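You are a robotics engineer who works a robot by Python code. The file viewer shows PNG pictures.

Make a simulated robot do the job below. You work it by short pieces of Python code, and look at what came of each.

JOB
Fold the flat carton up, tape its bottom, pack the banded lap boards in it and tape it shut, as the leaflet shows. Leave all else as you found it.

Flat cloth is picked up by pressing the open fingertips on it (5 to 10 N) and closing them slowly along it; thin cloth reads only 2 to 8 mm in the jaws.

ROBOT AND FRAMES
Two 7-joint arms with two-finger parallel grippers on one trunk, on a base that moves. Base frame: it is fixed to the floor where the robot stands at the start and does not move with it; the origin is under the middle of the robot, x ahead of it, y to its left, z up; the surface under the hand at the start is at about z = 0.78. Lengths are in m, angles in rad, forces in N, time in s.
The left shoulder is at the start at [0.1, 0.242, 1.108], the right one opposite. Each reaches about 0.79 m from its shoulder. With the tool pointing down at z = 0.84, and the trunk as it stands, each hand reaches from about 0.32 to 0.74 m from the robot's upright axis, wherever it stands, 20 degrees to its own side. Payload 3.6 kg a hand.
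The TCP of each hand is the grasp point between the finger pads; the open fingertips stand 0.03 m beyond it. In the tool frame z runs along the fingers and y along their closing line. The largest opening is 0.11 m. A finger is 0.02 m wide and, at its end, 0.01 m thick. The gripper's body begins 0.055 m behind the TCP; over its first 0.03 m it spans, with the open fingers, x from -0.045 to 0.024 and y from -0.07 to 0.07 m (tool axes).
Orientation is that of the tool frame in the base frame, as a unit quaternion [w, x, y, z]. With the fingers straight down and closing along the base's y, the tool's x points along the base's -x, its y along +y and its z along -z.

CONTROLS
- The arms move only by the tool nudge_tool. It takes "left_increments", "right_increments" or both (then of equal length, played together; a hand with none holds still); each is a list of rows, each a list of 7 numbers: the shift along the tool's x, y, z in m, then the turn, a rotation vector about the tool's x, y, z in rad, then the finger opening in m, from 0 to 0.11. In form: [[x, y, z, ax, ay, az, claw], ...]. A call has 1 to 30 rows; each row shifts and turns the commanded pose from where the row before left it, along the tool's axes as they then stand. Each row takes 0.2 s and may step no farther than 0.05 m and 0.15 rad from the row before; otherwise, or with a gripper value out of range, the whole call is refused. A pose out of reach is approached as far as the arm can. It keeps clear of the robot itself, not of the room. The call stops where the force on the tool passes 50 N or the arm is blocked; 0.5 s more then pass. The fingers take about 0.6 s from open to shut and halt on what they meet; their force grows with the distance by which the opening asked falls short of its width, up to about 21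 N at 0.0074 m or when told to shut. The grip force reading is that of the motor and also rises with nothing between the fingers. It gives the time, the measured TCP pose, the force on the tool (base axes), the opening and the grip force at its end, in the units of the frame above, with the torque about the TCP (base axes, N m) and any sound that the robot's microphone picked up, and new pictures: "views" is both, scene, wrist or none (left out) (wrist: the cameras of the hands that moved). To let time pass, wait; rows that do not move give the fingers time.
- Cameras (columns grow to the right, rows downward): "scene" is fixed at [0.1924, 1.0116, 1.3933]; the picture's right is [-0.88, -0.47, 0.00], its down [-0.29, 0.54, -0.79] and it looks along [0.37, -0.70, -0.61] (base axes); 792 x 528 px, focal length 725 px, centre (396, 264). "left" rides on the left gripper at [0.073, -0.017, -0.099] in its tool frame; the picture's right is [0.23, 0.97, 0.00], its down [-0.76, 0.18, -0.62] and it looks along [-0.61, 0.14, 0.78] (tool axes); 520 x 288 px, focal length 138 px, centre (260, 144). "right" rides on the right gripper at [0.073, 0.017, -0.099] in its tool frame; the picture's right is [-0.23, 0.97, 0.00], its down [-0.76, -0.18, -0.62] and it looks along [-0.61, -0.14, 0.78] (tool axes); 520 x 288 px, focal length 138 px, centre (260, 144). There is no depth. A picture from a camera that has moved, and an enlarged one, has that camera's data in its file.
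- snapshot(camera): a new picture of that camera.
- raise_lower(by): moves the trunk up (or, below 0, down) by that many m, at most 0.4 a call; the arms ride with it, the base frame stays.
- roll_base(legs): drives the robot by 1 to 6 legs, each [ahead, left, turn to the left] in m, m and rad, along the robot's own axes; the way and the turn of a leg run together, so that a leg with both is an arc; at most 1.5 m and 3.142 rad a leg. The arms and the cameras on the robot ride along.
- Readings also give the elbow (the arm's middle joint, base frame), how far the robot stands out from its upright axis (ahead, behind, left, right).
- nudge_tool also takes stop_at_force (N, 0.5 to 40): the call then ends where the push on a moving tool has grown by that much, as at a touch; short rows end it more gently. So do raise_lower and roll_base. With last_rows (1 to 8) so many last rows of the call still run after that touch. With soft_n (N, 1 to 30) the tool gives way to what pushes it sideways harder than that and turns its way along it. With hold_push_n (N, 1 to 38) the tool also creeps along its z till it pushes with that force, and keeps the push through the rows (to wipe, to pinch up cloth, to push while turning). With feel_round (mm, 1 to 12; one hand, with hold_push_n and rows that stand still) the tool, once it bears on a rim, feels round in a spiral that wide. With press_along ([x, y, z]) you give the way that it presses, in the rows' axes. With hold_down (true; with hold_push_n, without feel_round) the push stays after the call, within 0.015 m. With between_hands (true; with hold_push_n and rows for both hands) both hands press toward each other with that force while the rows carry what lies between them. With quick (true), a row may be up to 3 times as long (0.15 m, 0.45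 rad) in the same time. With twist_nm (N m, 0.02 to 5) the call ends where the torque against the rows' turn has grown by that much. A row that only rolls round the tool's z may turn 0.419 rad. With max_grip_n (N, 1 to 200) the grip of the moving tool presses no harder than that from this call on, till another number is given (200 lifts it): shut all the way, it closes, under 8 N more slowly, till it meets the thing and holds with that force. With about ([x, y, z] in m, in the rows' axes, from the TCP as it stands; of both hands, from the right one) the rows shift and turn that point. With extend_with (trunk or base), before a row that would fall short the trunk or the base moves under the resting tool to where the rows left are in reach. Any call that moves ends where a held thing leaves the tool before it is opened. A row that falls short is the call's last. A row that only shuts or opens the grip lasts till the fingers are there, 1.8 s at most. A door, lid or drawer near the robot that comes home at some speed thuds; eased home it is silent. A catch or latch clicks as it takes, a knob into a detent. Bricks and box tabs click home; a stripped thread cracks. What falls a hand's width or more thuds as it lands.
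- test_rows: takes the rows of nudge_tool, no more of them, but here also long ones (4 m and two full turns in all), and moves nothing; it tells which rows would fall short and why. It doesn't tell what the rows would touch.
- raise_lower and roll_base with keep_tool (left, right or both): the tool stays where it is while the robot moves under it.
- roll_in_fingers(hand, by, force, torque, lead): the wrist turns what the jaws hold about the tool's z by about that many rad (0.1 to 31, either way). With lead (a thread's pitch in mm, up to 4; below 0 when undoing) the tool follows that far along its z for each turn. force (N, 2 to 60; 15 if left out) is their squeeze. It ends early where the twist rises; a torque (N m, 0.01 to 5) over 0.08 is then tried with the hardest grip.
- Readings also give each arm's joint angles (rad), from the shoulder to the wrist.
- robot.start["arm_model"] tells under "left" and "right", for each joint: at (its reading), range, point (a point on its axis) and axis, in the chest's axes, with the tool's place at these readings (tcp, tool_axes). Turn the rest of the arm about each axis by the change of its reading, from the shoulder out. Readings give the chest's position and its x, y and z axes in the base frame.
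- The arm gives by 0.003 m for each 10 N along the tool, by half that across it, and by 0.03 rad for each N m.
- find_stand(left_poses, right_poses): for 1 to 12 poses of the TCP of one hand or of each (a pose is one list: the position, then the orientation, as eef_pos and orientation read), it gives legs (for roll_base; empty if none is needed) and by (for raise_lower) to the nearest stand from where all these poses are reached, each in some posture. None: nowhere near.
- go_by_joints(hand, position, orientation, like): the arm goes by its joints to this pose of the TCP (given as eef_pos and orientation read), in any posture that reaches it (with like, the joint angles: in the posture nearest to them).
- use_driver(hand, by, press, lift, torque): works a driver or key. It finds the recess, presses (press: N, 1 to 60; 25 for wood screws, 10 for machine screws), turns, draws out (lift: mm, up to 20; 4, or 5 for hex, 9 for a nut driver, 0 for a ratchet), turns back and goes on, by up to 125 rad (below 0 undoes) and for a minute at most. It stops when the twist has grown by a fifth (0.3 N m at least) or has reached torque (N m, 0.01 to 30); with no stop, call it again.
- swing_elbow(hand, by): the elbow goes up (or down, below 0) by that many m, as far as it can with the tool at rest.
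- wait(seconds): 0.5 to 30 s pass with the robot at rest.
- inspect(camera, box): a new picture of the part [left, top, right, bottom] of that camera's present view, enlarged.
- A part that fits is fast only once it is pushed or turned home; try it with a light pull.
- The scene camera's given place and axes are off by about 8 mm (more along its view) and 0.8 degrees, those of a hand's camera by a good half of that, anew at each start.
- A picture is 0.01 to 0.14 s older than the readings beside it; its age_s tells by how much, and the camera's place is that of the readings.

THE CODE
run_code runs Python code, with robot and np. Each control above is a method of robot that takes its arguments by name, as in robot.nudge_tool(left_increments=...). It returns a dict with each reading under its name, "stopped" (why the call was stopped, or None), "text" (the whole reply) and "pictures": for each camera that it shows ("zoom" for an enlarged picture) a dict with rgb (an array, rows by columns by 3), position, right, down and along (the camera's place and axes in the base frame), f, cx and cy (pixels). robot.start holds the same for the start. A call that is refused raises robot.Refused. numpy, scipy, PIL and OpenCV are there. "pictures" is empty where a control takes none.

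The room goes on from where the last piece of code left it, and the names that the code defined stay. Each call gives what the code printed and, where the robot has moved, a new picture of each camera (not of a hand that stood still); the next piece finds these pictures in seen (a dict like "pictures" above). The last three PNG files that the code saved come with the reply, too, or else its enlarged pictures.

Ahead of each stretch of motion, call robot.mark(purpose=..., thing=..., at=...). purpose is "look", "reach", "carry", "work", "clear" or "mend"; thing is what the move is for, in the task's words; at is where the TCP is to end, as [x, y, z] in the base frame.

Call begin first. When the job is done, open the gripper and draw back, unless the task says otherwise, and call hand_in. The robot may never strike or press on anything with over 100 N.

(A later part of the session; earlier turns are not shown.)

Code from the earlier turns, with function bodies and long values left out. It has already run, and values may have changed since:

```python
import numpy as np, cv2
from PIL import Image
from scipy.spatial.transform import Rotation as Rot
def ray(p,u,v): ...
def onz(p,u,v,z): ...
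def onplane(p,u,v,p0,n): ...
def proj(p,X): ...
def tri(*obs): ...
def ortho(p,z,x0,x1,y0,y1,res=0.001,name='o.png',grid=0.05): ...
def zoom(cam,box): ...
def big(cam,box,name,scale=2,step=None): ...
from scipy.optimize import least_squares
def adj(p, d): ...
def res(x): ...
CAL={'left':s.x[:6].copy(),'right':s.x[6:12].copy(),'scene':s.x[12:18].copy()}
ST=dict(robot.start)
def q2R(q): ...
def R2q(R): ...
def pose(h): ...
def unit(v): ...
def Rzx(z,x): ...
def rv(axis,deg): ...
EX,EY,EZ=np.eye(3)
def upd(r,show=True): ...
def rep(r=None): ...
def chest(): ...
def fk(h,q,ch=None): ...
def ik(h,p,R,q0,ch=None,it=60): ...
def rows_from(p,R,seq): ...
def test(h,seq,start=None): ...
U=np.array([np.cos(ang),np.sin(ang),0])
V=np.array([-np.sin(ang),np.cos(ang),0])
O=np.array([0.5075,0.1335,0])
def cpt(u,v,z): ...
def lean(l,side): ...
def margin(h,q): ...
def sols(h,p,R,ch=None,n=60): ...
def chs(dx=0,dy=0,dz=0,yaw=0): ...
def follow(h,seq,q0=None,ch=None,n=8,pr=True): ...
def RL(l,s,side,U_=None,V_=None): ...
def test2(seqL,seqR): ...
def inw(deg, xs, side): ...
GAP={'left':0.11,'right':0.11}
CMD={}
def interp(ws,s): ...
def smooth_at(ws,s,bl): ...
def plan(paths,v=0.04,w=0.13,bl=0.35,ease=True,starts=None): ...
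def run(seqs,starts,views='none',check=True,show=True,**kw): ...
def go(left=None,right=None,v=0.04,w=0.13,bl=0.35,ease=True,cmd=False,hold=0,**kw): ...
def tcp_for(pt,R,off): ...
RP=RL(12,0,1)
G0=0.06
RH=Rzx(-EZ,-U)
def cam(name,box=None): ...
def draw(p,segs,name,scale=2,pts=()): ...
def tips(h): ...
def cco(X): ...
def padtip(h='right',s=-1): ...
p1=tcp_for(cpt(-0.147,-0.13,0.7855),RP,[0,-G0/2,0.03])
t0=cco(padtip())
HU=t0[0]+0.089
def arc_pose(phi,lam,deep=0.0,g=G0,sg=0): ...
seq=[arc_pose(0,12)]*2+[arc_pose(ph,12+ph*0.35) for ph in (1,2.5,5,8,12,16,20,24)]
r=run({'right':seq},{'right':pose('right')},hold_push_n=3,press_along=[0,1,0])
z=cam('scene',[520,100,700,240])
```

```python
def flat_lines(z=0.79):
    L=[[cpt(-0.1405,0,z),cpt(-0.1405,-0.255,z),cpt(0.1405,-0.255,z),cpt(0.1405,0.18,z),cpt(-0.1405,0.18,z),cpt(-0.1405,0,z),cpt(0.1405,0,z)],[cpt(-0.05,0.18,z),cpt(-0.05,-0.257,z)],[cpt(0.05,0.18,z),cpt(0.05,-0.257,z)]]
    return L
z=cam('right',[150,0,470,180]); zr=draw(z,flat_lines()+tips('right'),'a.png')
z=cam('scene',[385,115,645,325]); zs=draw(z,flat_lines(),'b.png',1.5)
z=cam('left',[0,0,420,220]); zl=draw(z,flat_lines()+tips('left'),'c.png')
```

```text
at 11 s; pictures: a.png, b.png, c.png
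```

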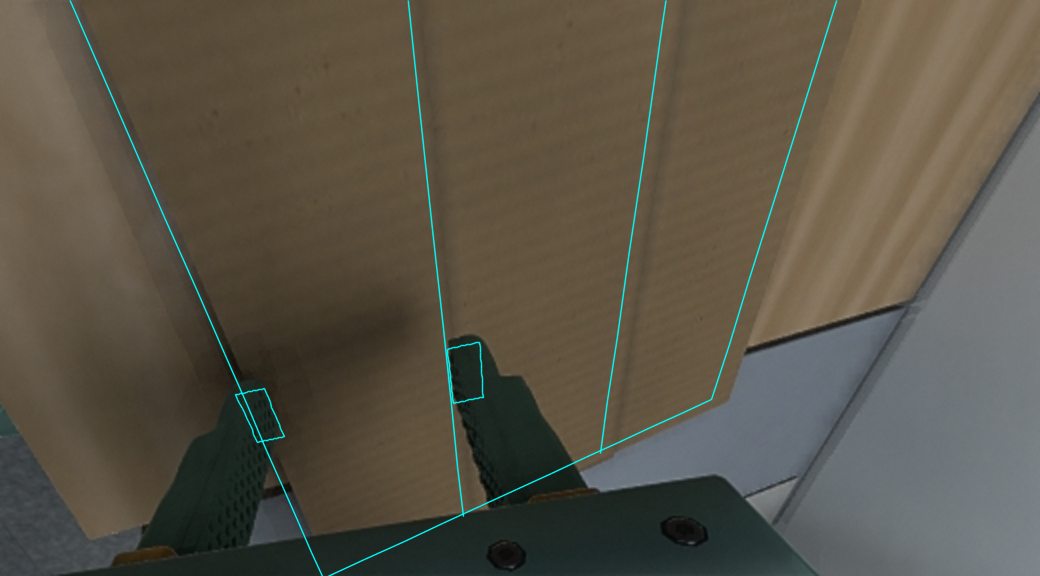

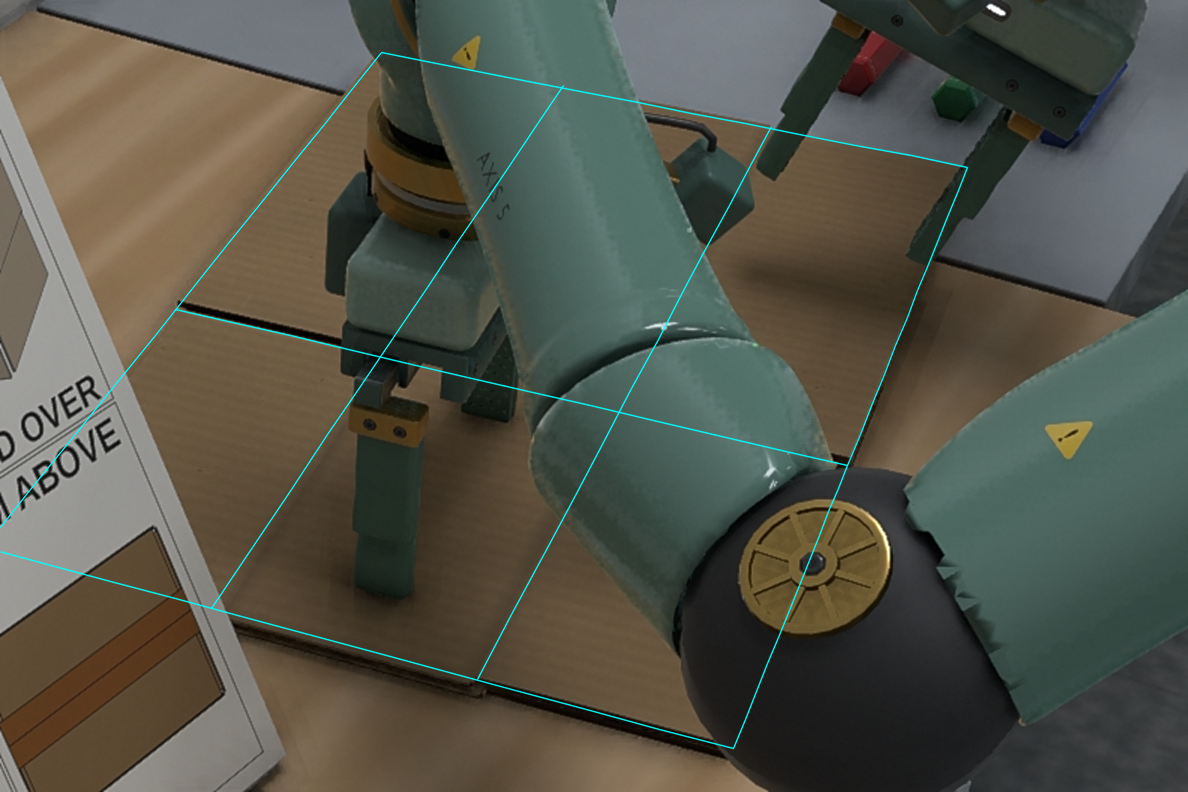

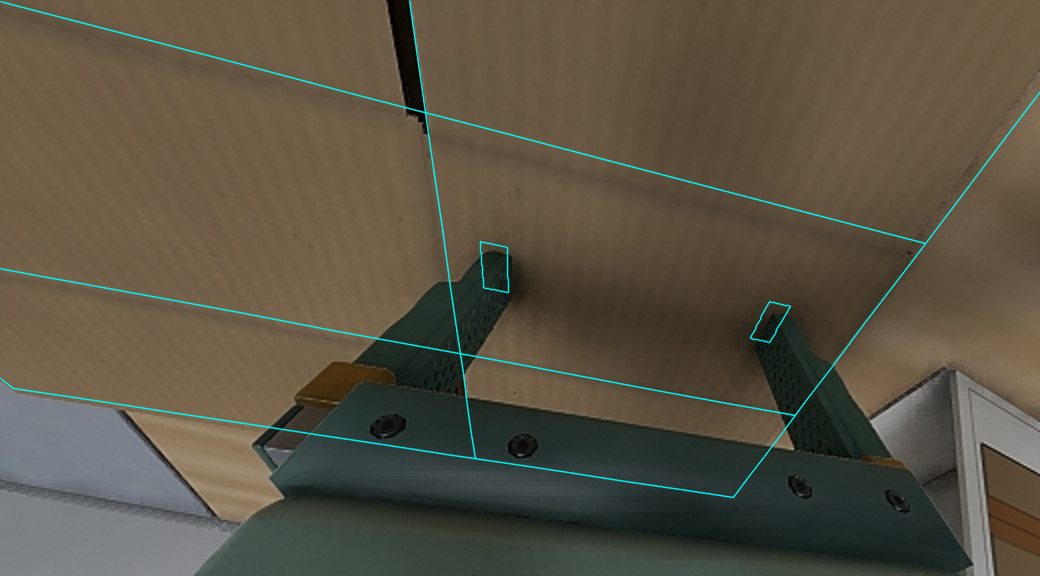

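```python
print(r['text'])
z=cam('scene',[570,170,636,230]); draw(z,[],'a.png',1)
z=cam('right',[160,0,250,60]); draw(z,[],'b.png',1.5)
```

```text
time_s: 11.4
left_eef_pos: [0.4981, 0.2138, 0.821]
left_orientation: [0.004, -0.042, 0.999, -0.015]
left_force: [0.2, 2.5, 15.7]
left_still pressing with: 16
left_ft_torque: [-0.85, -0.12, 0.01]
left_finger_gap: 0.1095
left_finger_force: 0.0
left_joint angles: [1.025, 0.668, -0.85, 1.841, 1.908, -2.321, 1.815]
left_elbow: [0.2977, 0.4175, 0.9409]
right_eef_pos: [0.4037, -0.0057, 0.8598]
right_orientation: [0.12, 0.663, 0.727, 0.133]
right_force: [0.2, -0.4, 0.8]
right_ft_torque: [-0.03, 0.01, -0.02]
right_finger_gap: 0.0601
right_finger_force: 0.0
right_joint angles: [1.759, 0.237, -1.787, 2.149, -2.641, 1.817, -0.264]
right_elbow: [0.408, -0.2879, 1.0894]
right joints allow a turn about the tool's z of: [3.491, -3.665]
trunk travel left (down, up): [-0.225, 0.538]
robot x, y, heading: [0.0012, -0.0018, -0.001]
stands out: [0.551, 0.274, 0.495, 0.355]
chest position: [0.0785, -0.0001, 1.1126]
chest axes: [[0.975, 0.0, -0.2223], [0.0, 1.0, 0.0001], [0.2223, -0.0001, 0.975]]
at 11 s; pictures: a.png, b.png
```

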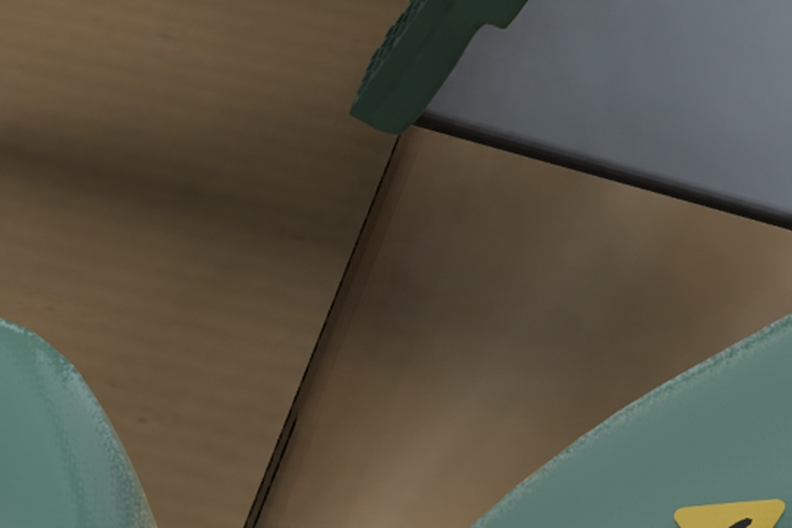

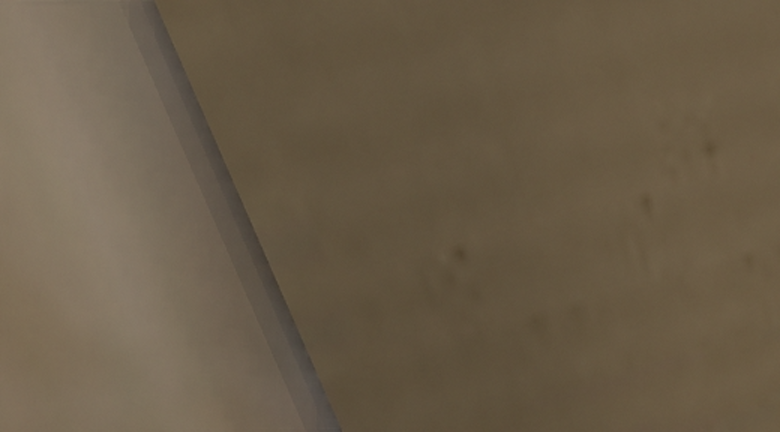

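```python
CMD['right']=pose('right')
R2=RL(26,0,1)
def tipto(u,z,R,v=-0.129,g=G0): return (tcp_for(cpt(u,v,z),R,[0,-g/2,0.03]),R,g)
robot.mark(purpose='mend',thing='upper long flap of the carton (catch its lip again)',at=list(map(float,tipto(-0.138,0.7865,R2)[0])))
go(right=[tipto(-0.149,0.80,R2),tipto(-0.145,0.787,R2)],v=0.012,cmd=True,hold=1)
print(cco(padtip()))
```

```text
t 12.7 stopped: None
  left [0.498  0.2138 0.821 ] z [ 0.009 -0.03  -1.   ] x [-0.996 -0.084 -0.007] F [0.8, 3.6, 16.2] T [-0.83, -0.07, 0.08] gap 0.1095 0.2 q [ 1.03  0.67 -0.85  1.84  1.91 -2.32  1.82]
  right [ 0.3851 -0.005   0.8262] z [ 0.432  0.034 -0.901] x [-0.081  0.997 -0.001] F [1.2, 0.8, 0.1] T [0.0, -0.01, 0.03] gap 0.0601 0.2 q [ 1.81  0.14 -1.98  2.19 -2.75  1.74 -0.  ]
  * left_still pressing with 16
  * right joints allow a turn about the tool's z of [3.142, -3.84]
   err right [-2.2  0.8 -0.9] mm [-0.1  0.3 -0.1] deg; rows 6
[-0.1474 -0.128   0.7861]
at 13 s; pictures: scene, right
```

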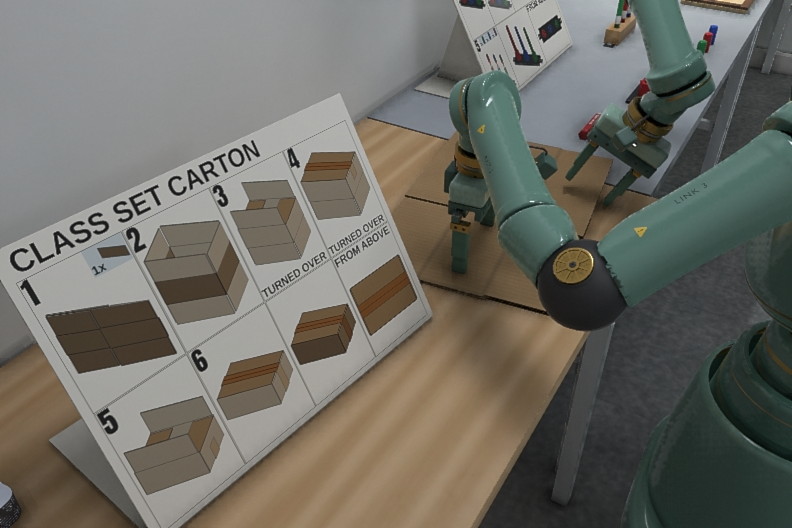

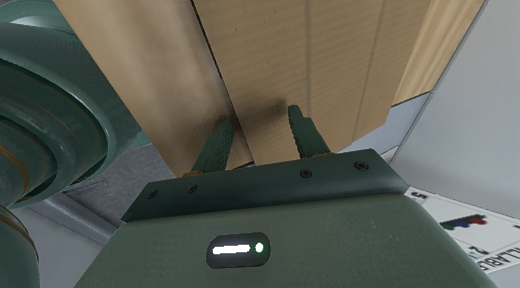

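```python
def shift(h,d,n=1,hold=3,dR=None,**kw):
    p,R=CMD[h]; R2_=R if dR is None else dR@R
    seq=[interp([(p,R,GAP[h]),(p+np.array(d,float),R2_,GAP[h])],(i+1)/n) for i in range(n)]
    return run({h:seq+[seq[-1]]*hold},{h:CMD[h]},check=False,**kw)
def mf(r,h='right'): 
    f=np.array(r.get(h+'_mean force',r[h+'_force'])); return np.array([f@U,f@V,f[2]]).round(2)
r=shift('right',U*0.0108,n=3,show=False); print(cco(padtip()),mf(r),ST['right_finger_gap'],ST['right_ft_torque'])
```

```text
[-0.138  -0.1297  0.7874] [-3.03  0.83 -0.7 ] 0.0609 [-0.01, 0.07, 0.0]
at 14 s; pictures: scene, right
```

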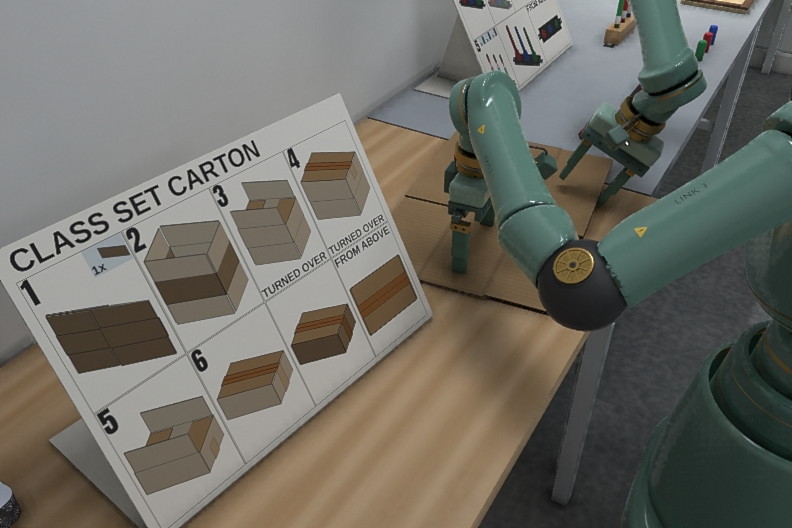

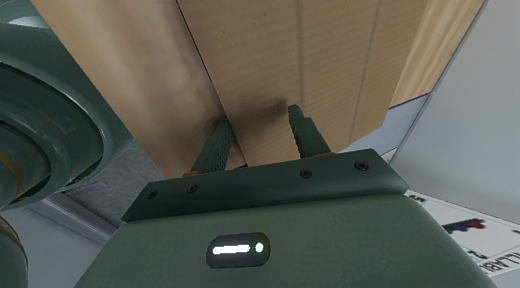

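```python
C0=CMD['right'][0].copy()
def arcd(ph,extra): a=np.radians(ph); return U*(0.089*(1-np.cos(a))+extra)+EZ*0.089*np.sin(a)
robot.mark(purpose='work',thing='upper long flap of the carton (peel it up)',at=list(map(float,C0+arcd(55,0))))
seq=[(C0+arcd(ph,e),CMD['right'][1],G0) for ph,e in((1,0.0007),(3,0.001),(6,0.001),(9,0.001),(12,0.001),(12,0.001),(12,0.001))]
r=run({'right':seq},{'right':CMD['right']},check=False,show=False); print(cco(padtip()),mf(r),ST['right_finger_gap'],ST['right_ft_torque'])
z=cam('scene',[520,110,680,260]); draw(z,flat_lines(0.793),'a.png',1)
```

```text
[-0.1335 -0.1296  0.8038] [-4.5  -0.98 -3.41] 0.0612 [-0.09, 0.1, 0.08]
at 16 s; pictures: scene, right, a.png
```

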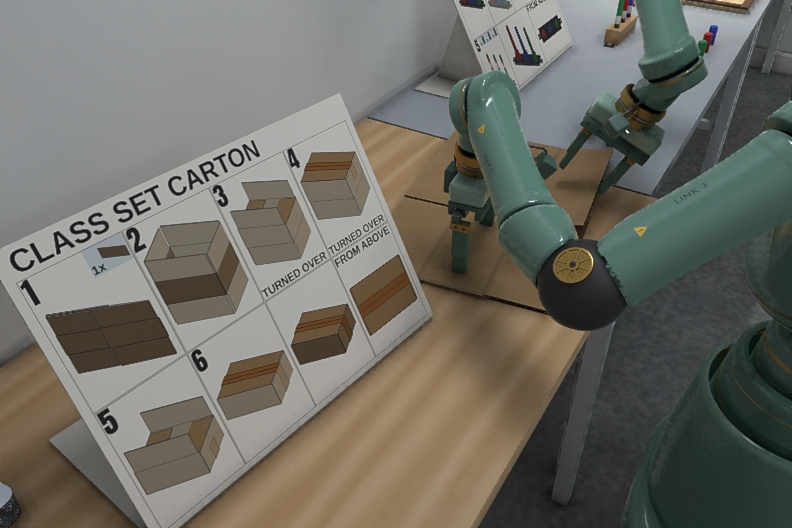

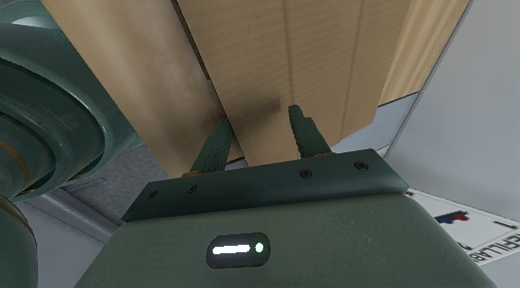

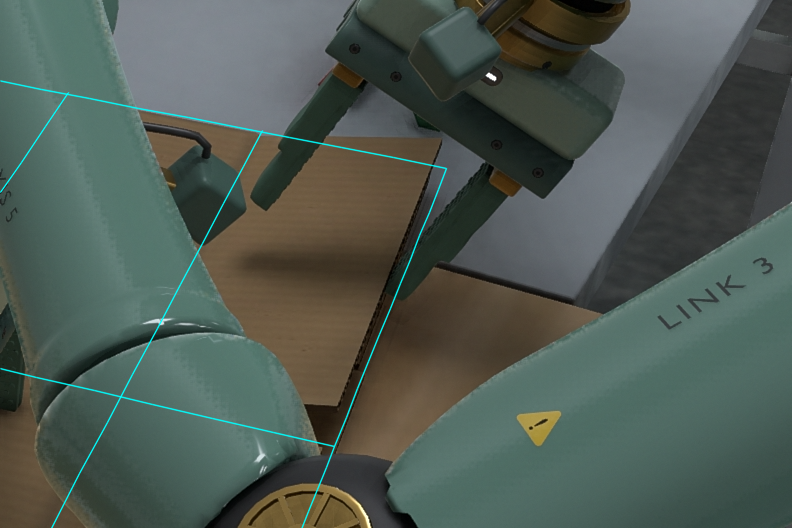

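```python
seq=[(C0+arcd(ph,e),CMD['right'][1],G0) for ph,e in((15,0.001),(20,0.001),(25,0.0012),(30,0.0015),(35,0.002),(39,0.0025),(39,0.0025),(39,0.0025))]
r=run({'right':seq},{'right':CMD['right']},check=False,show=False); print(cco(padtip()),mf(r),ST['right_finger_gap'],ST['right_ft_torque'])
z=cam('scene',[520,110,680,260]); draw(z,flat_lines(0.793),'a.png',1)
z=cam('right',[150,20,370,180]); zr=draw(z,tips('right'),'b.png')
```

```text
[-0.1161 -0.1306  0.8415] [-5.79 -1.84 -1.11] 0.0613 [-0.09, 0.19, 0.05]
at 17 s; pictures: scene, right, a.png, b.png
```

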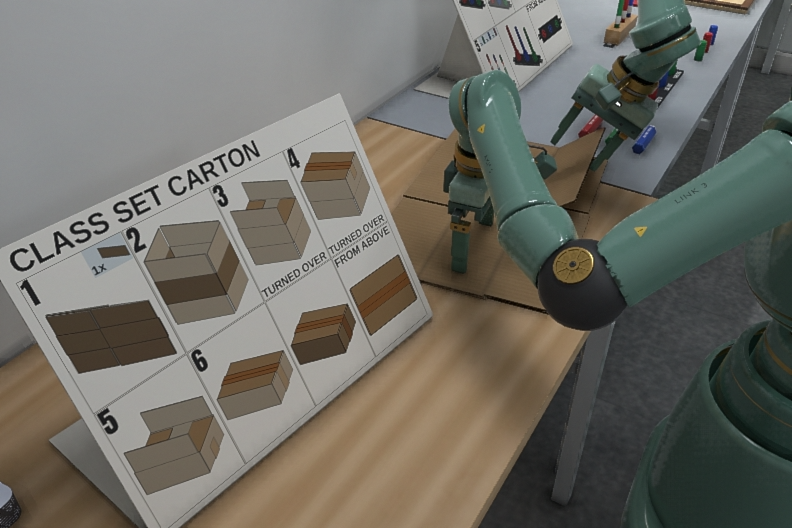

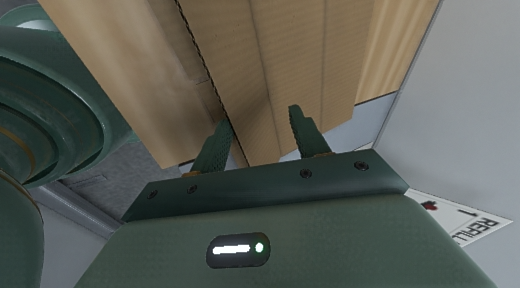

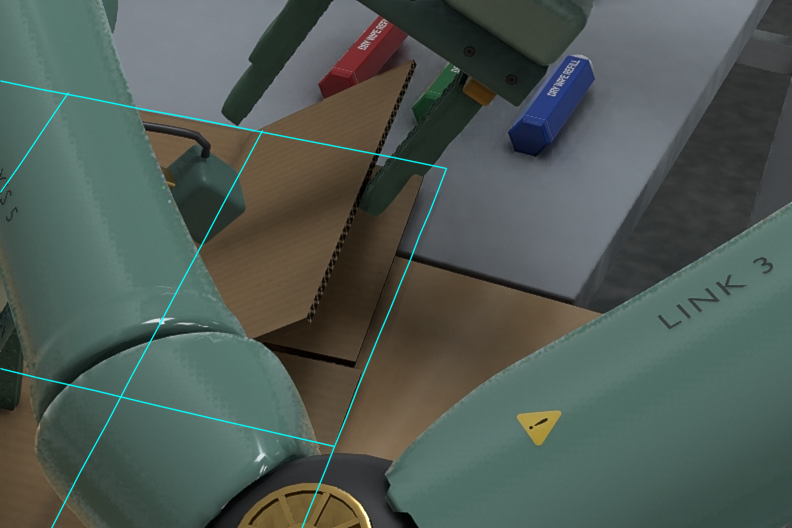

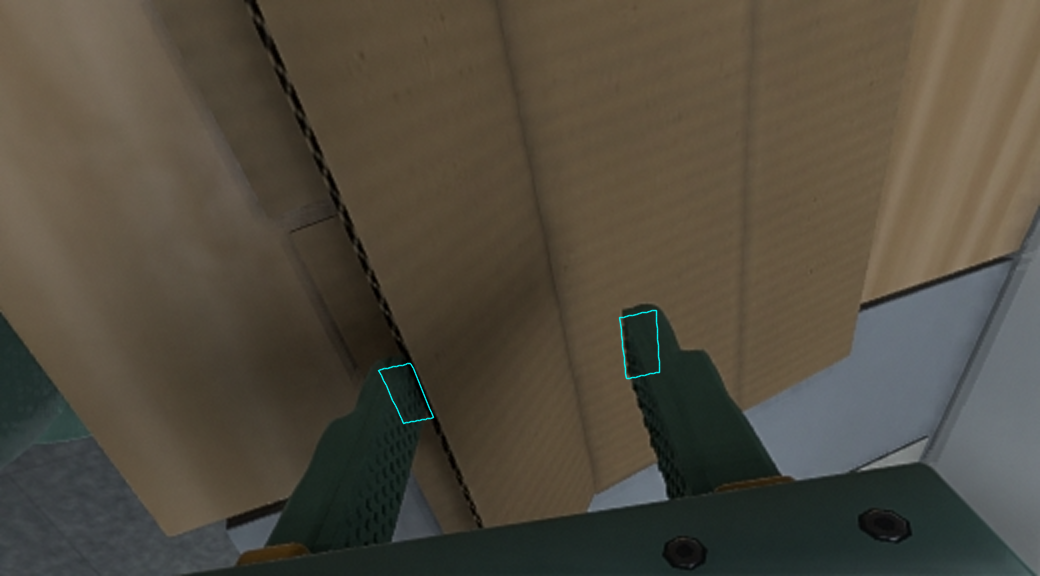

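```python
offs=CMD['right'][0]-pose('right')[0]; print(offs)
CMD['right']=(CMD['right'][0]-np.array([0.0022,-0.0008,0.0009]),CMD['right'][1])  # known offset of my belief from the true commanded pose
HU,HZ=-0.047,0.7896
def flap_pt(phi,s,n=0): a=np.radians(phi); return cpt(HU-s*np.cos(a)+n*np.sin(a),-0.13,HZ+s*np.sin(a)+n*np.cos(a))
def padat(phi,s,lam,g): R=RL(lam,0,1); return (tcp_for(flap_pt(phi,s),R,[0,-g/2,0.03]),R,g)
R3=RL(30,0,1); PG=flap_pt(60,0.058,0.002)
robot.mark(purpose='reach',thing='upper long flap of the carton (pinch it)',at=list(map(float,PG)))
r=go(right=[padat(50,0.085,28,0.06),padat(59,0.075,30,0.05),padat(60,0.028,30,0.024),(PG,R3,0.006)],v=0.012,cmd=True)
```

```text
[0.0028 0.0016 0.0014]
t 20.1 stopped: stopped in row 9 (right hand): the held thing left the tool; the commanded pose is now the measured one
  left [0.4988 0.2132 0.8208] z [ 0.01  -0.034 -0.999] x [-0.996 -0.092 -0.006] F [4.1, 0.5, 16.3] T [-0.83, -0.13, 0.29] gap 0.11 0.1 q [ 1.03  0.67 -0.85  1.84  1.91 -2.32  1.82]
  right [ 0.4481 -0.0019  0.8424] z [ 0.52   0.043 -0.853] x [-0.087  0.996 -0.003] F [0.2, 0.4, 0.5] T [0.02, -0.4, 0.13] gap 0.0046 7.7 q [ 1.9   0.16 -2.01  2.08 -2.72  1.61 -0.04]
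  * left_still pressing with 16
  * right joints allow a turn about the tool's z of [3.142, -3.84]
  * stopped in row 9 (right hand) the held thing left the tool; the commanded pose is now the measured one
   err right [4.  0.2 1.6] mm [-0.  -1.5  0.3] deg; rows 9
at 20 s; pictures: scene, right
```

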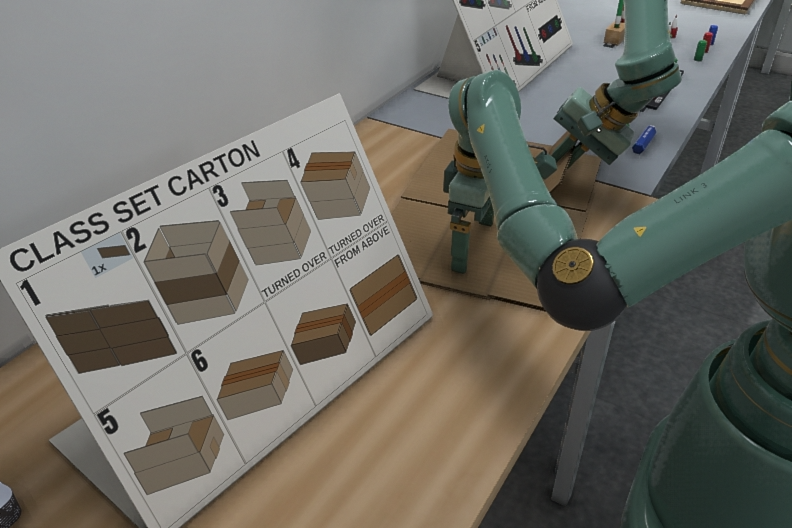

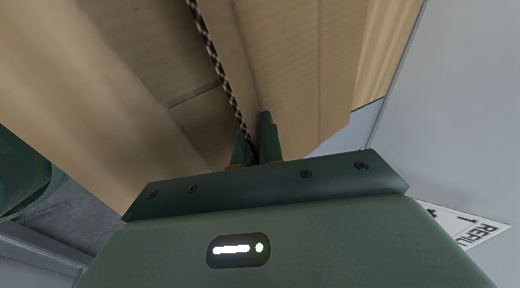

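```python
def grip(h,g,n=1,**kw):
    r=robot.nudge_tool(**{h+'_increments':[[0,0,0,0,0,0,g]]*n},views='none',**kw); GAP[h]=g; return upd(r)
grip('right',0.0)
robot.mark(purpose='clear',thing='flat carton',at=[0.43,0.28,1.07])
r=go(left=[(np.array([0.49,0.215,0.88]),RH,0.11),(np.array([0.43,0.28,1.07]),inw(15,-1,1),0.06)])
z=cam('scene',[385,115,645,325]); zs=draw(z,flat_lines(0.792),'b.png',1.5)
```

```text
t 20.7 stopped: None
  left [0.4987 0.2131 0.8208] z [ 0.01  -0.034 -0.999] x [-0.996 -0.092 -0.006] F [3.8, 0.7, 16.0] T [-0.87, -0.13, 0.21] gap 0.11 0.2 q [ 1.03  0.67 -0.85  1.84  1.91 -2.32  1.82]
  right [ 0.4481 -0.0018  0.8426] z [ 0.524  0.04  -0.851] x [-0.088  0.996 -0.007] F [2.1, 1.1, 0.8] T [-0.14, -0.5, 0.33] gap 0.0037 20.8 q [ 1.9   0.16 -2.02  2.08 -2.72  1.61 -0.04]
  * left_mean force [3.52, 1.05, 16.08]
  * left_still pressing with 16
  * right_mean force [1.31, 1.17, 0.67]
  * right joints allow a turn about the tool's z of [3.142, -3.84]
t 23.0 stopped: None
  left [0.4325 0.2734 1.0655] z [-0.013 -0.228 -0.973] x [-1.     0.009  0.011] F [-0.3, 0.8, 1.4] T [0.01, -0.01, 0.02] gap 0.0599 0.0 q [ 1.74  1.09 -1.    2.01  2.83 -2.38  1.9 ]
  right [ 0.4479 -0.002   0.8426] z [ 0.517  0.045 -0.855] x [-0.084  0.996  0.001] F [0.4, 0.7, 1.8] T [0.08, -0.29, 0.11] gap 0.0033 20.9 q [ 1.9   0.17 -2.01  2.08 -2.72  1.61 -0.04]
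  * left joints allow a turn about the tool's z of [4.887, -1.396]
   err left [ 2.5 -6.6 -4.5] mm [ 1.8  0.6 -0.5] deg; rows 9
at 23 s; pictures: scene, left, b.png
```

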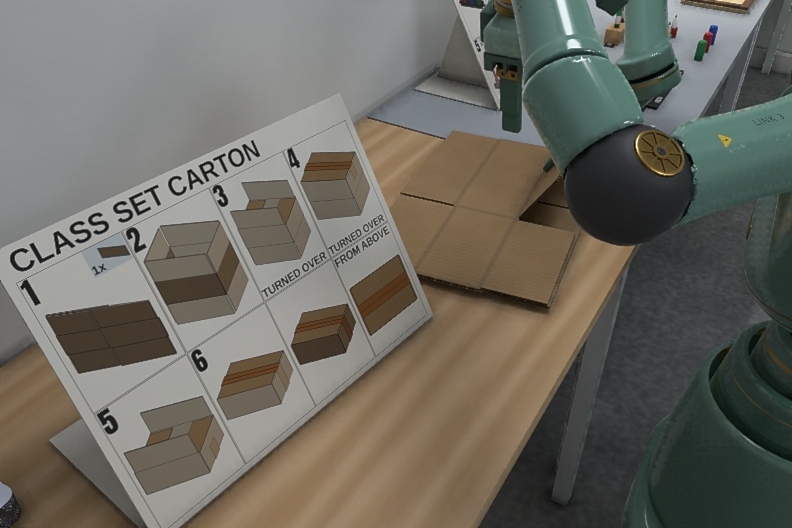

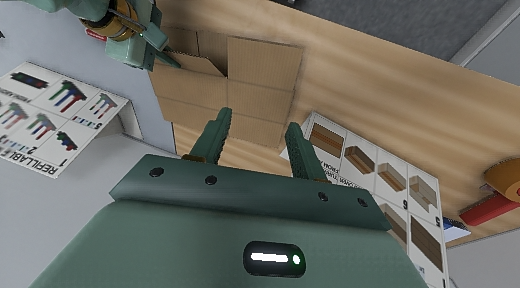

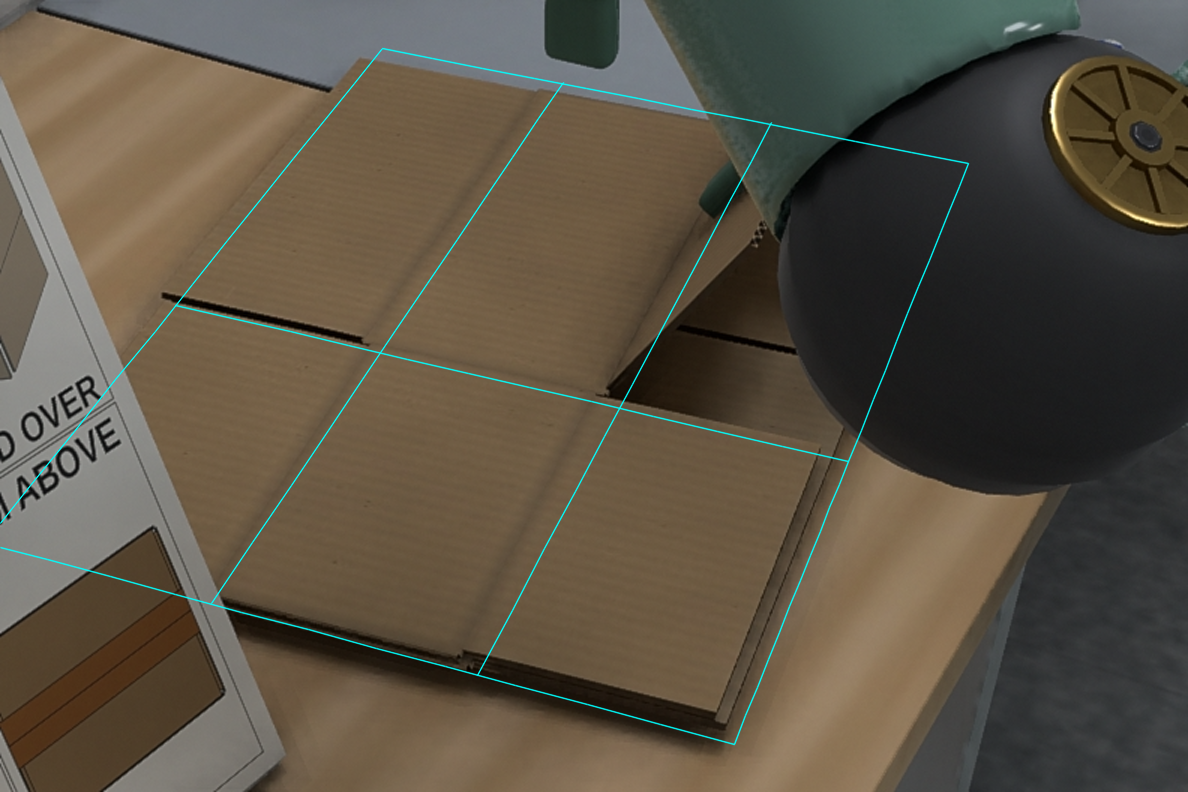

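```python
CMD['left']=pose('left'); CMD['right']=pose('right')
def liftpose(H,al,psi):
    R=rv(EZ,psi)@RL(31.3-al,0,1); return (np.array(H)-R[:,2]*0.058,R,0.0)
H0=pose('right')[0]+pose('right')[1][:,2]*0.058; print(H0)
ws=[liftpose([H0[0]-0.01,-0.005,0.84],6,-6),liftpose([0.455,0.01,0.89],22,-32),liftpose([0.435,0.06,0.945],42,-65),liftpose([0.42,0.11,0.975],61.3,-94.7)]
robot.mark(purpose='carry',thing='flat carton (stand it up)',at=list(map(float,ws[-1][0])))
r=go(right=ws,v=0.03,w=0.11,cmd=True,hold=2)
```

```text
[0.4779 0.0006 0.793 ]
t 27.9 stopped: None
  left [0.4328 0.2733 1.065 ] z [-0.013 -0.228 -0.973] x [-1.     0.009  0.011] F [0.6, -0.2, 0.2] T [-0.01, 0.01, -0.03] gap 0.0599 0.0 q [ 1.74  1.09 -1.    2.01  2.82 -2.38  1.9 ]
  right [0.4228 0.0805 1.0261] z [-0.011  0.495 -0.869] x [ 1.    -0.004 -0.016] F [-0.3, -0.1, -0.6] T [-0.08, 0.21, 0.02] gap 0.003 21.4 q [ 1.66  0.2  -1.15  1.87 -2.16  1.76  1.09]
  * left_mean force [0.23, -0.07, 0.09]
  * right_mean force [0.18, -0.43, -0.11]
  * right joints allow a turn about the tool's z of [2.269, -4.189]
   err right [ 2.8 -0.5  0.9] mm [-0.3  0.9 -0.2] deg; rows 22
at 28 s; pictures: scene, right
```

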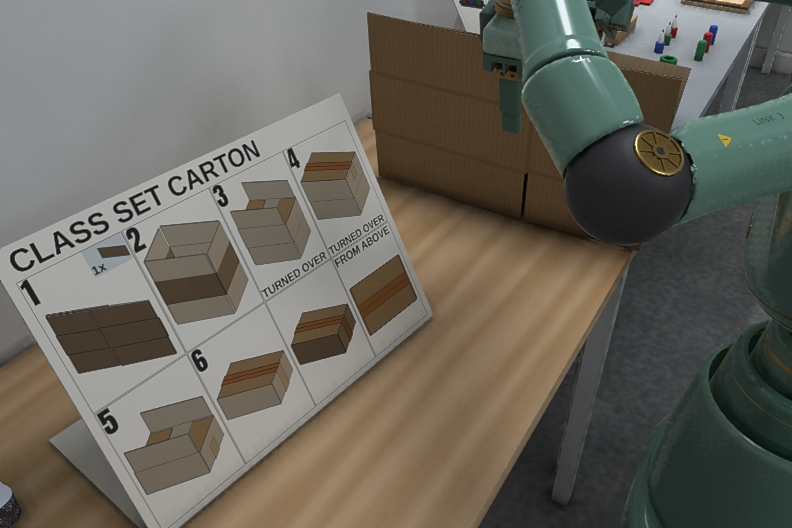

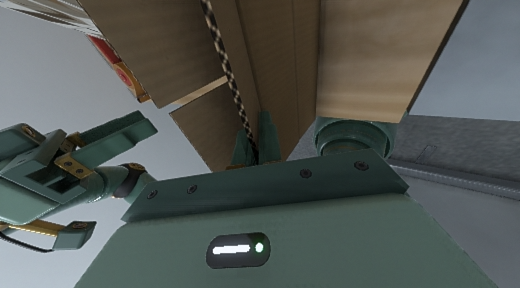

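```python
DL,DW,DH,DF,DT=0.255,0.179,0.100,0.089,0.004
def box_geom(p,R,th=90,fl=None,dims=None):
    # p: centre of wall BC (inner face); fl: dict like 'BC+':deg inward
    L,W,H,F=dims or (DL,DW,DH,DF); fl=fl or {}; t=np.radians(th); e=np.array([np.cos(t),np.sin(t),0])
    c={'C':np.array([-L/2,0,0.]),'B':np.array([L/2,0,0.])}; c['A']=c['B']+W*e; c['D']=c['C']+W*e
    P={}; segs=[]
    for a,b in('CB','BA','AD','DC'):
        d=unit(c[b]-c[a]); nin=np.cross(EZ,d); lng=a+b in('CB','AD'); h=H/2+(0.001 if lng else -0.002)
        for s,sn in((1,'+'),(-1,'-')):
            k=a+b+sn; an=np.radians(fl.get(k,0)); f=s*EZ*np.cos(an)+nin*np.sin(an)
            q=[c[a]+d*0.003+s*h*EZ,c[a]+d*0.003+s*h*EZ+F*f,c[b]-d*0.003+s*h*EZ+F*f,c[b]-d*0.003+s*h*EZ]
            q=[p+R@x for x in q]; P[k]=q; segs.append(q+[q[0]])
        segs.append([p+R@(c[a]+EZ*H/2),p+R@(c[a]-EZ*H/2)])
    return P,segs
pr,Rr=pose('right'); Hh=pr+Rr[:,2]*0.058
def flat_from(al): 
    R=rv(EX,-(90-al)); return Hh+R@np.array([0,0.002,-DH/2]),R
p_,R_=flat_from(67); P_,sg_=box_geom(p_,R_,2,{'CB+':-53})
zs=draw(cam('scene',[350,0,710,260]),sg_,'a.png',1.5)
zl=draw(cam('left',[0,0,300,200]),sg_+tips('left'),'b.png')
zr=draw(cam('right',[60,0,400,190]),sg_+tips('right'),'c.png')
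```

```text
at 28 s; pictures: a.png, b.png, c.png
```

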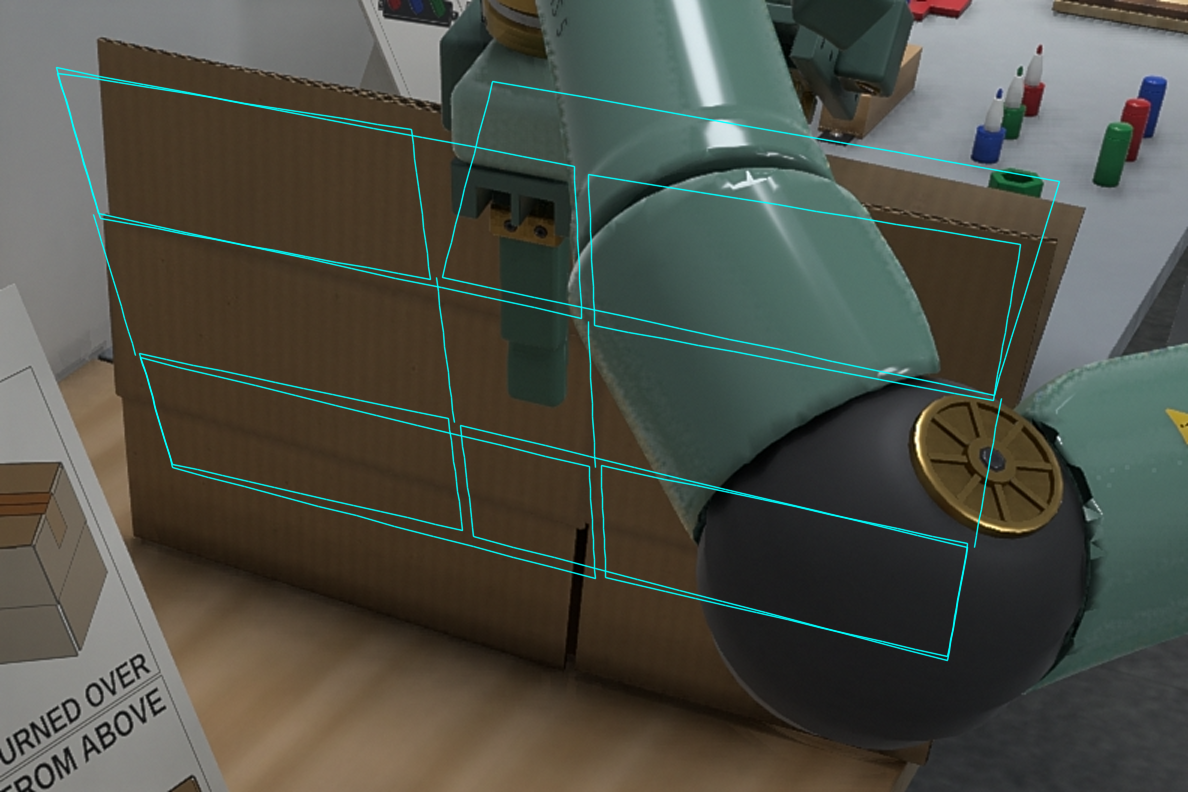

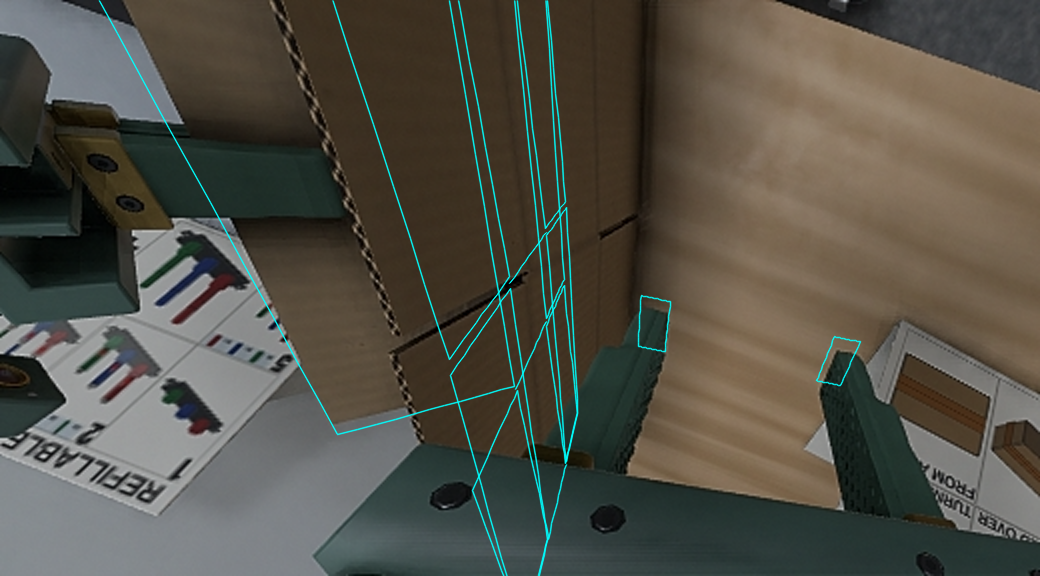

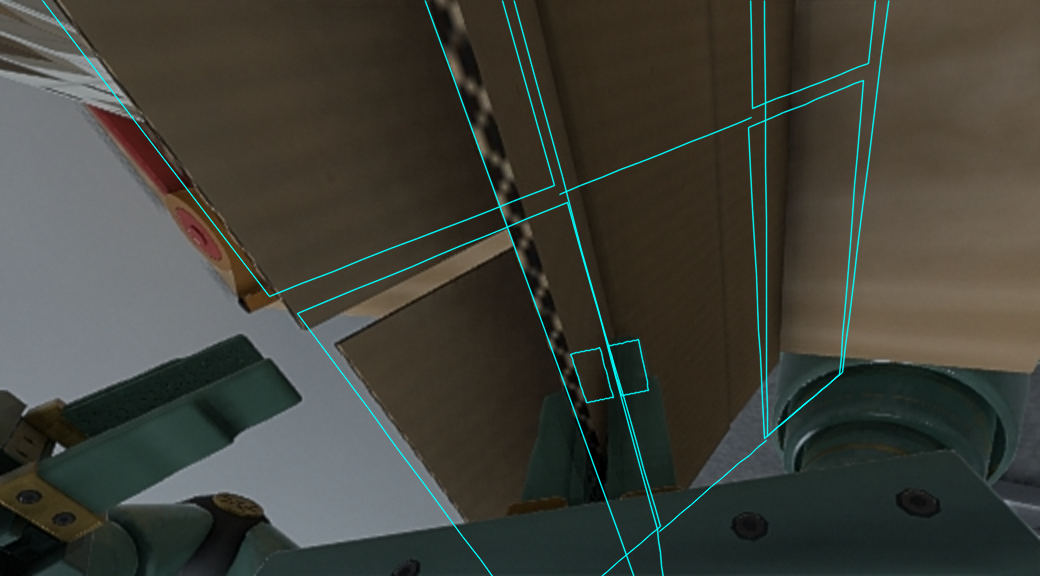

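```python
def fitbox(obs,p,R,th,fl,free=(),fth=False,prior=None,dims=None,fd=False,sig=2.0):
    dims=np.array(dims or (DL,DW,DH,DF))
    def unpack(x):
        f=dict(fl); f.update({k:fl.get(k,0)+x[7+i] for i,k in enumerate(free)})
        return p+x[:3],Rot.from_rotvec(x[3:6]).as_matrix()@R,th+(x[6] if fth else 0),f,tuple(dims+(x[-4:] if fd else 0))
    def res(x):
        p2,R2,t2,f,d=unpack(x); P,_=box_geom(p2,R2,t2,f,d); r=[]
        for c,k,i,u,v in obs:
            X=P[k][i]; dist=(X-c['position'])@c['along']
            r+=list((proj(c,X)-[u,v])*dist/c['f']/0.002)
        r+=list(x[:3]/0.1)+list(x[3:6]/1.0)+[x[6]/60]+list(x[7:7+len(free)]/60)+list(x[-4:]/0.004)
        if prior: r+=list(prior(p2,R2,t2,f))
        return np.array(r)
    s=least_squares(res,np.zeros(7+len(free)+4)); out=unpack(s.x)
    print('resid mm',(s.fun[:2*len(obs)]*2).round(1)); print('p',out[0],'euler',Rot.from_matrix(out[1]).as_euler('xyz',degrees=True).round(1),'th',round(out[2],1),{k:round(v,1) for k,v in out[3].items()},np.round(out[4],4))
    return out
ob=[(zs,'AD+',1,98,39),(zs,'AD-',1,133,538),(zs,'AD-',3,578,525),(zs,'AD-',2,565,668),(zs,'AD+',0,104,220),(zs,'AD-',0,120,396),(zs,'DC+',2,1058,240),(zs,'CB+',1,1085,207),
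(zl,'CB+',2,338,430),(zl,'AD+',2,392,354),(zl,'AD+',3,525,281),(zl,'AD-',3,600,239),(zl,'AD-',2,638,218),(zr,'AD+',2,305,329),(zr,'DC+',1,336,345)]
B=fitbox(ob,*flat_from(85),2,{'CB+':-35},free=('CB+','AD+','AD-','DC+'),fth=True,fd=True)
P_,sg_=box_geom(*B)
for k in P_: print(k,np.array(P_[k]).round(3).tolist())
```

```text
resid mm [-1.  -0.2 -0.5 -1.  -2.9 -0.6 -2.7  0.5  1.6 -1.1  0.4  0.2 -0.1 -1.4 -0.9 -1.9  1.7 -1.8  0.7 -1.5  0.7 -1.  -0.3 -1.1 -0.3 -2.5  1.3  0.7 -1.8
  0.2]
p [0.4126 0.1095 0.9205] euler [-5.9 -0.4 -2.1] th 4.2 {'CB+': np.float64(-28.5), 'AD+': np.float64(1.2), 'AD-': np.float64(0.5), 'DC+': np.float64(-2.5)} [0.2575 0.1828 0.0995 0.0895]
CB+ [[0.287, 0.119, 0.97], [0.285, 0.085, 1.053], [0.536, 0.076, 1.055], [0.538, 0.11, 0.972]]
CB- [[0.287, 0.109, 0.869], [0.287, 0.1, 0.78], [0.539, 0.09, 0.782], [0.538, 0.1, 0.871]]
BA+ [[0.544, 0.11, 0.969], [0.544, 0.119, 1.058], [0.72, 0.126, 1.058], [0.721, 0.116, 0.969]]
BA- [[0.544, 0.1, 0.874], [0.545, 0.091, 0.785], [0.721, 0.097, 0.785], [0.721, 0.106, 0.874]]
AD+ [[0.721, 0.117, 0.972], [0.72, 0.124, 1.061], [0.469, 0.133, 1.059], [0.469, 0.126, 0.97]]
AD- [[0.721, 0.106, 0.871], [0.721, 0.096, 0.782], [0.47, 0.105, 0.78], [0.47, 0.116, 0.869]]
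DC+ [[0.463, 0.126, 0.967], [0.463, 0.139, 1.056], [0.286, 0.132, 1.056], [0.287, 0.119, 0.967]]
DC- [[0.464, 0.116, 0.872], [0.464, 0.107, 0.783], [0.287, 0.1, 0.783], [0.287, 0.109, 0.872]]
at 28 s; pictures: none, as the robot has not moved
```

```python
DL,DW,DH,DF=0.2575,0.1828,0.0995,0.0895
def flap_frame(P,k):
    q=P[k]; f=unit(q[1]-q[0]); d=unit(q[3]-q[0]); return q[0],d,f
q0,dA,fA=flap_frame(P_,'AD+')
nA=np.cross(fA,dA); nA*=np.sign(nA[1])
def left_pinch(sd,s,sg):
    z=-fA*np.cos(np.radians(sg))+dA*np.sin(np.radians(sg))
    return P_['AD+'][3]-dA*sd+fA*s+nA*0.002,Rzx(z,dA)
for sd,s,sg in((0.05,0.066,10),(0.046,0.066,15),(0.042,0.066,22)):
    p,R=left_pinch(sd,s,sg); print(p,R[:,2])
    seq=[(np.array([0.5,0.2,1.13]),R,0.03),(p-R[:,2]*0.07,R,0.026),(p,R,0.026),(p,R,0)]
    test('left',seq); follow('left',seq[-1:])
```

```text
[0.5191 0.1316 1.036 ] [-0.169  -0.075  -0.9828]
left left hand would fall short: row 1, 2 (row 1: joint 5 at its end (1 is at the shoulder); short by 0.057 m and 0.105 rad; another posture of the arm reaches the last pose; with extend_with the robot looks for a place from which the rows are in reach)
   [ 1.82  0.49 -1.23  1.52  2.77 -2.52  2.06] err 0.000 elbow [0.388 0.363 1.124]
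[0.5152 0.1318 1.036 ] [-0.2542 -0.0703 -0.9646]
left left hand would fall short: row 1, 2, 3 (row 1: joint 5 at its end (1 is at the shoulder); short by 0.073 m and 0.192 rad; another posture of the arm reaches the last pose; with extend_with the robot looks for a place from which the rows are in reach)
   [ 1.89  0.48 -1.36  1.46  2.85 -2.46  1.98] err 0.000 elbow [0.387 0.361 1.141]
[0.5112 0.1319 1.036 ] [-0.3701 -0.0629 -0.9269]
left left hand would fall short: row 1, 2, 3, 4 (row 1: joint 5 at its end (1 is at the shoulder); short by 0.084 m and 0.279 rad; the last pose is in reach with the trunk moved by 0.05 m; with extend_with the robot looks for a place from which the rows are in reach)
   [ 2.05  0.47 -1.64  1.38  2.86 -2.29  1.76] err 0.030 elbow [0.382 0.355 1.18 ]
at 28 s; pictures: scene
```

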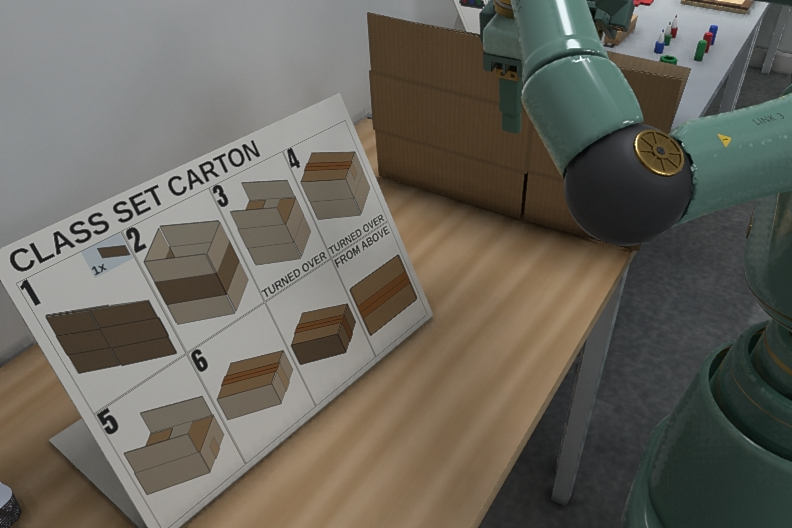

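```python
robot.mark(purpose='reach',thing='opposite long flap of the carton',at=[0.517,0.132,1.036])
r=upd(robot.raise_lower(by=0.10,keep_tool='right')); print(ST['chest position'],ST['chest axes'],ST['trunk travel left (down, up)'])
CMD['left']=pose('left')
for sd,s,sg in((0.05,0.066,10),(0.046,0.066,15),(0.042,0.066,22)):
    p,R=left_pinch(sd,s,sg); print(p,R[:,2])
    seq=[(p-R[:,2]*0.085+[0,0.01,0],R,0.026),(p-R[:,2]*0.06,R,0.026),(p,R,0.026),(p,R,0)]
    test('left',seq); follow('left',seq[-1:])
```

```text
t 30.0 stopped: None
  left [0.4334 0.2722 1.164 ] z [-0.009 -0.222 -0.975] x [-1.     0.009  0.007] F [0.0, -0.6, -0.5] T [0.0, -0.02, 0.02] gap 0.0599 0.0 q [ 1.95  1.07 -1.42  1.88  2.69 -2.12  1.61]
  right [0.4227 0.0807 1.0262] z [-0.011  0.495 -0.869] x [ 1.    -0.004 -0.016] F [1.0, 0.1, 0.5] T [-0.06, 0.24, -0.01] gap 0.0029 21.5 q [ 1.38  0.24 -1.27  1.77 -2.23  1.58  1.  ]
[0.046, -0.0003, 1.2112] [[0.9919, 0.0, -0.1267], [0.0, 1.0, -0.0001], [0.1267, 0.0001, 0.9919]] [-0.325, 0.438]
[0.5191 0.1316 1.036 ] [-0.169  -0.075  -0.9828]
left every row is in reach
   [ 1.7   0.48 -1.53  1.41  2.43 -2.03  1.57] err 0.000 elbow [0.356 0.359 1.211]
[0.5152 0.1318 1.036 ] [-0.2542 -0.0703 -0.9646]
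left every row is in reach
   [ 1.71  0.45 -1.56  1.33  2.54 -2.09  1.57] err 0.000 elbow [0.359 0.35  1.213]
[0.5112 0.1319 1.036 ] [-0.3701 -0.0629 -0.9269]
left left hand would fall short: row 1 (row 1: joint 5 at its end (1 is at the shoulder); short by 0.036 m and 0.087 rad; another posture of the arm reaches the last pose; with extend_with the robot looks for a place from which the rows are in reach)
   [ 1.73  0.4  -1.61  1.22  2.71 -2.2   1.57] err 0.000 elbow [0.364 0.335 1.216]
at 30 s; pictures: scene, left
```

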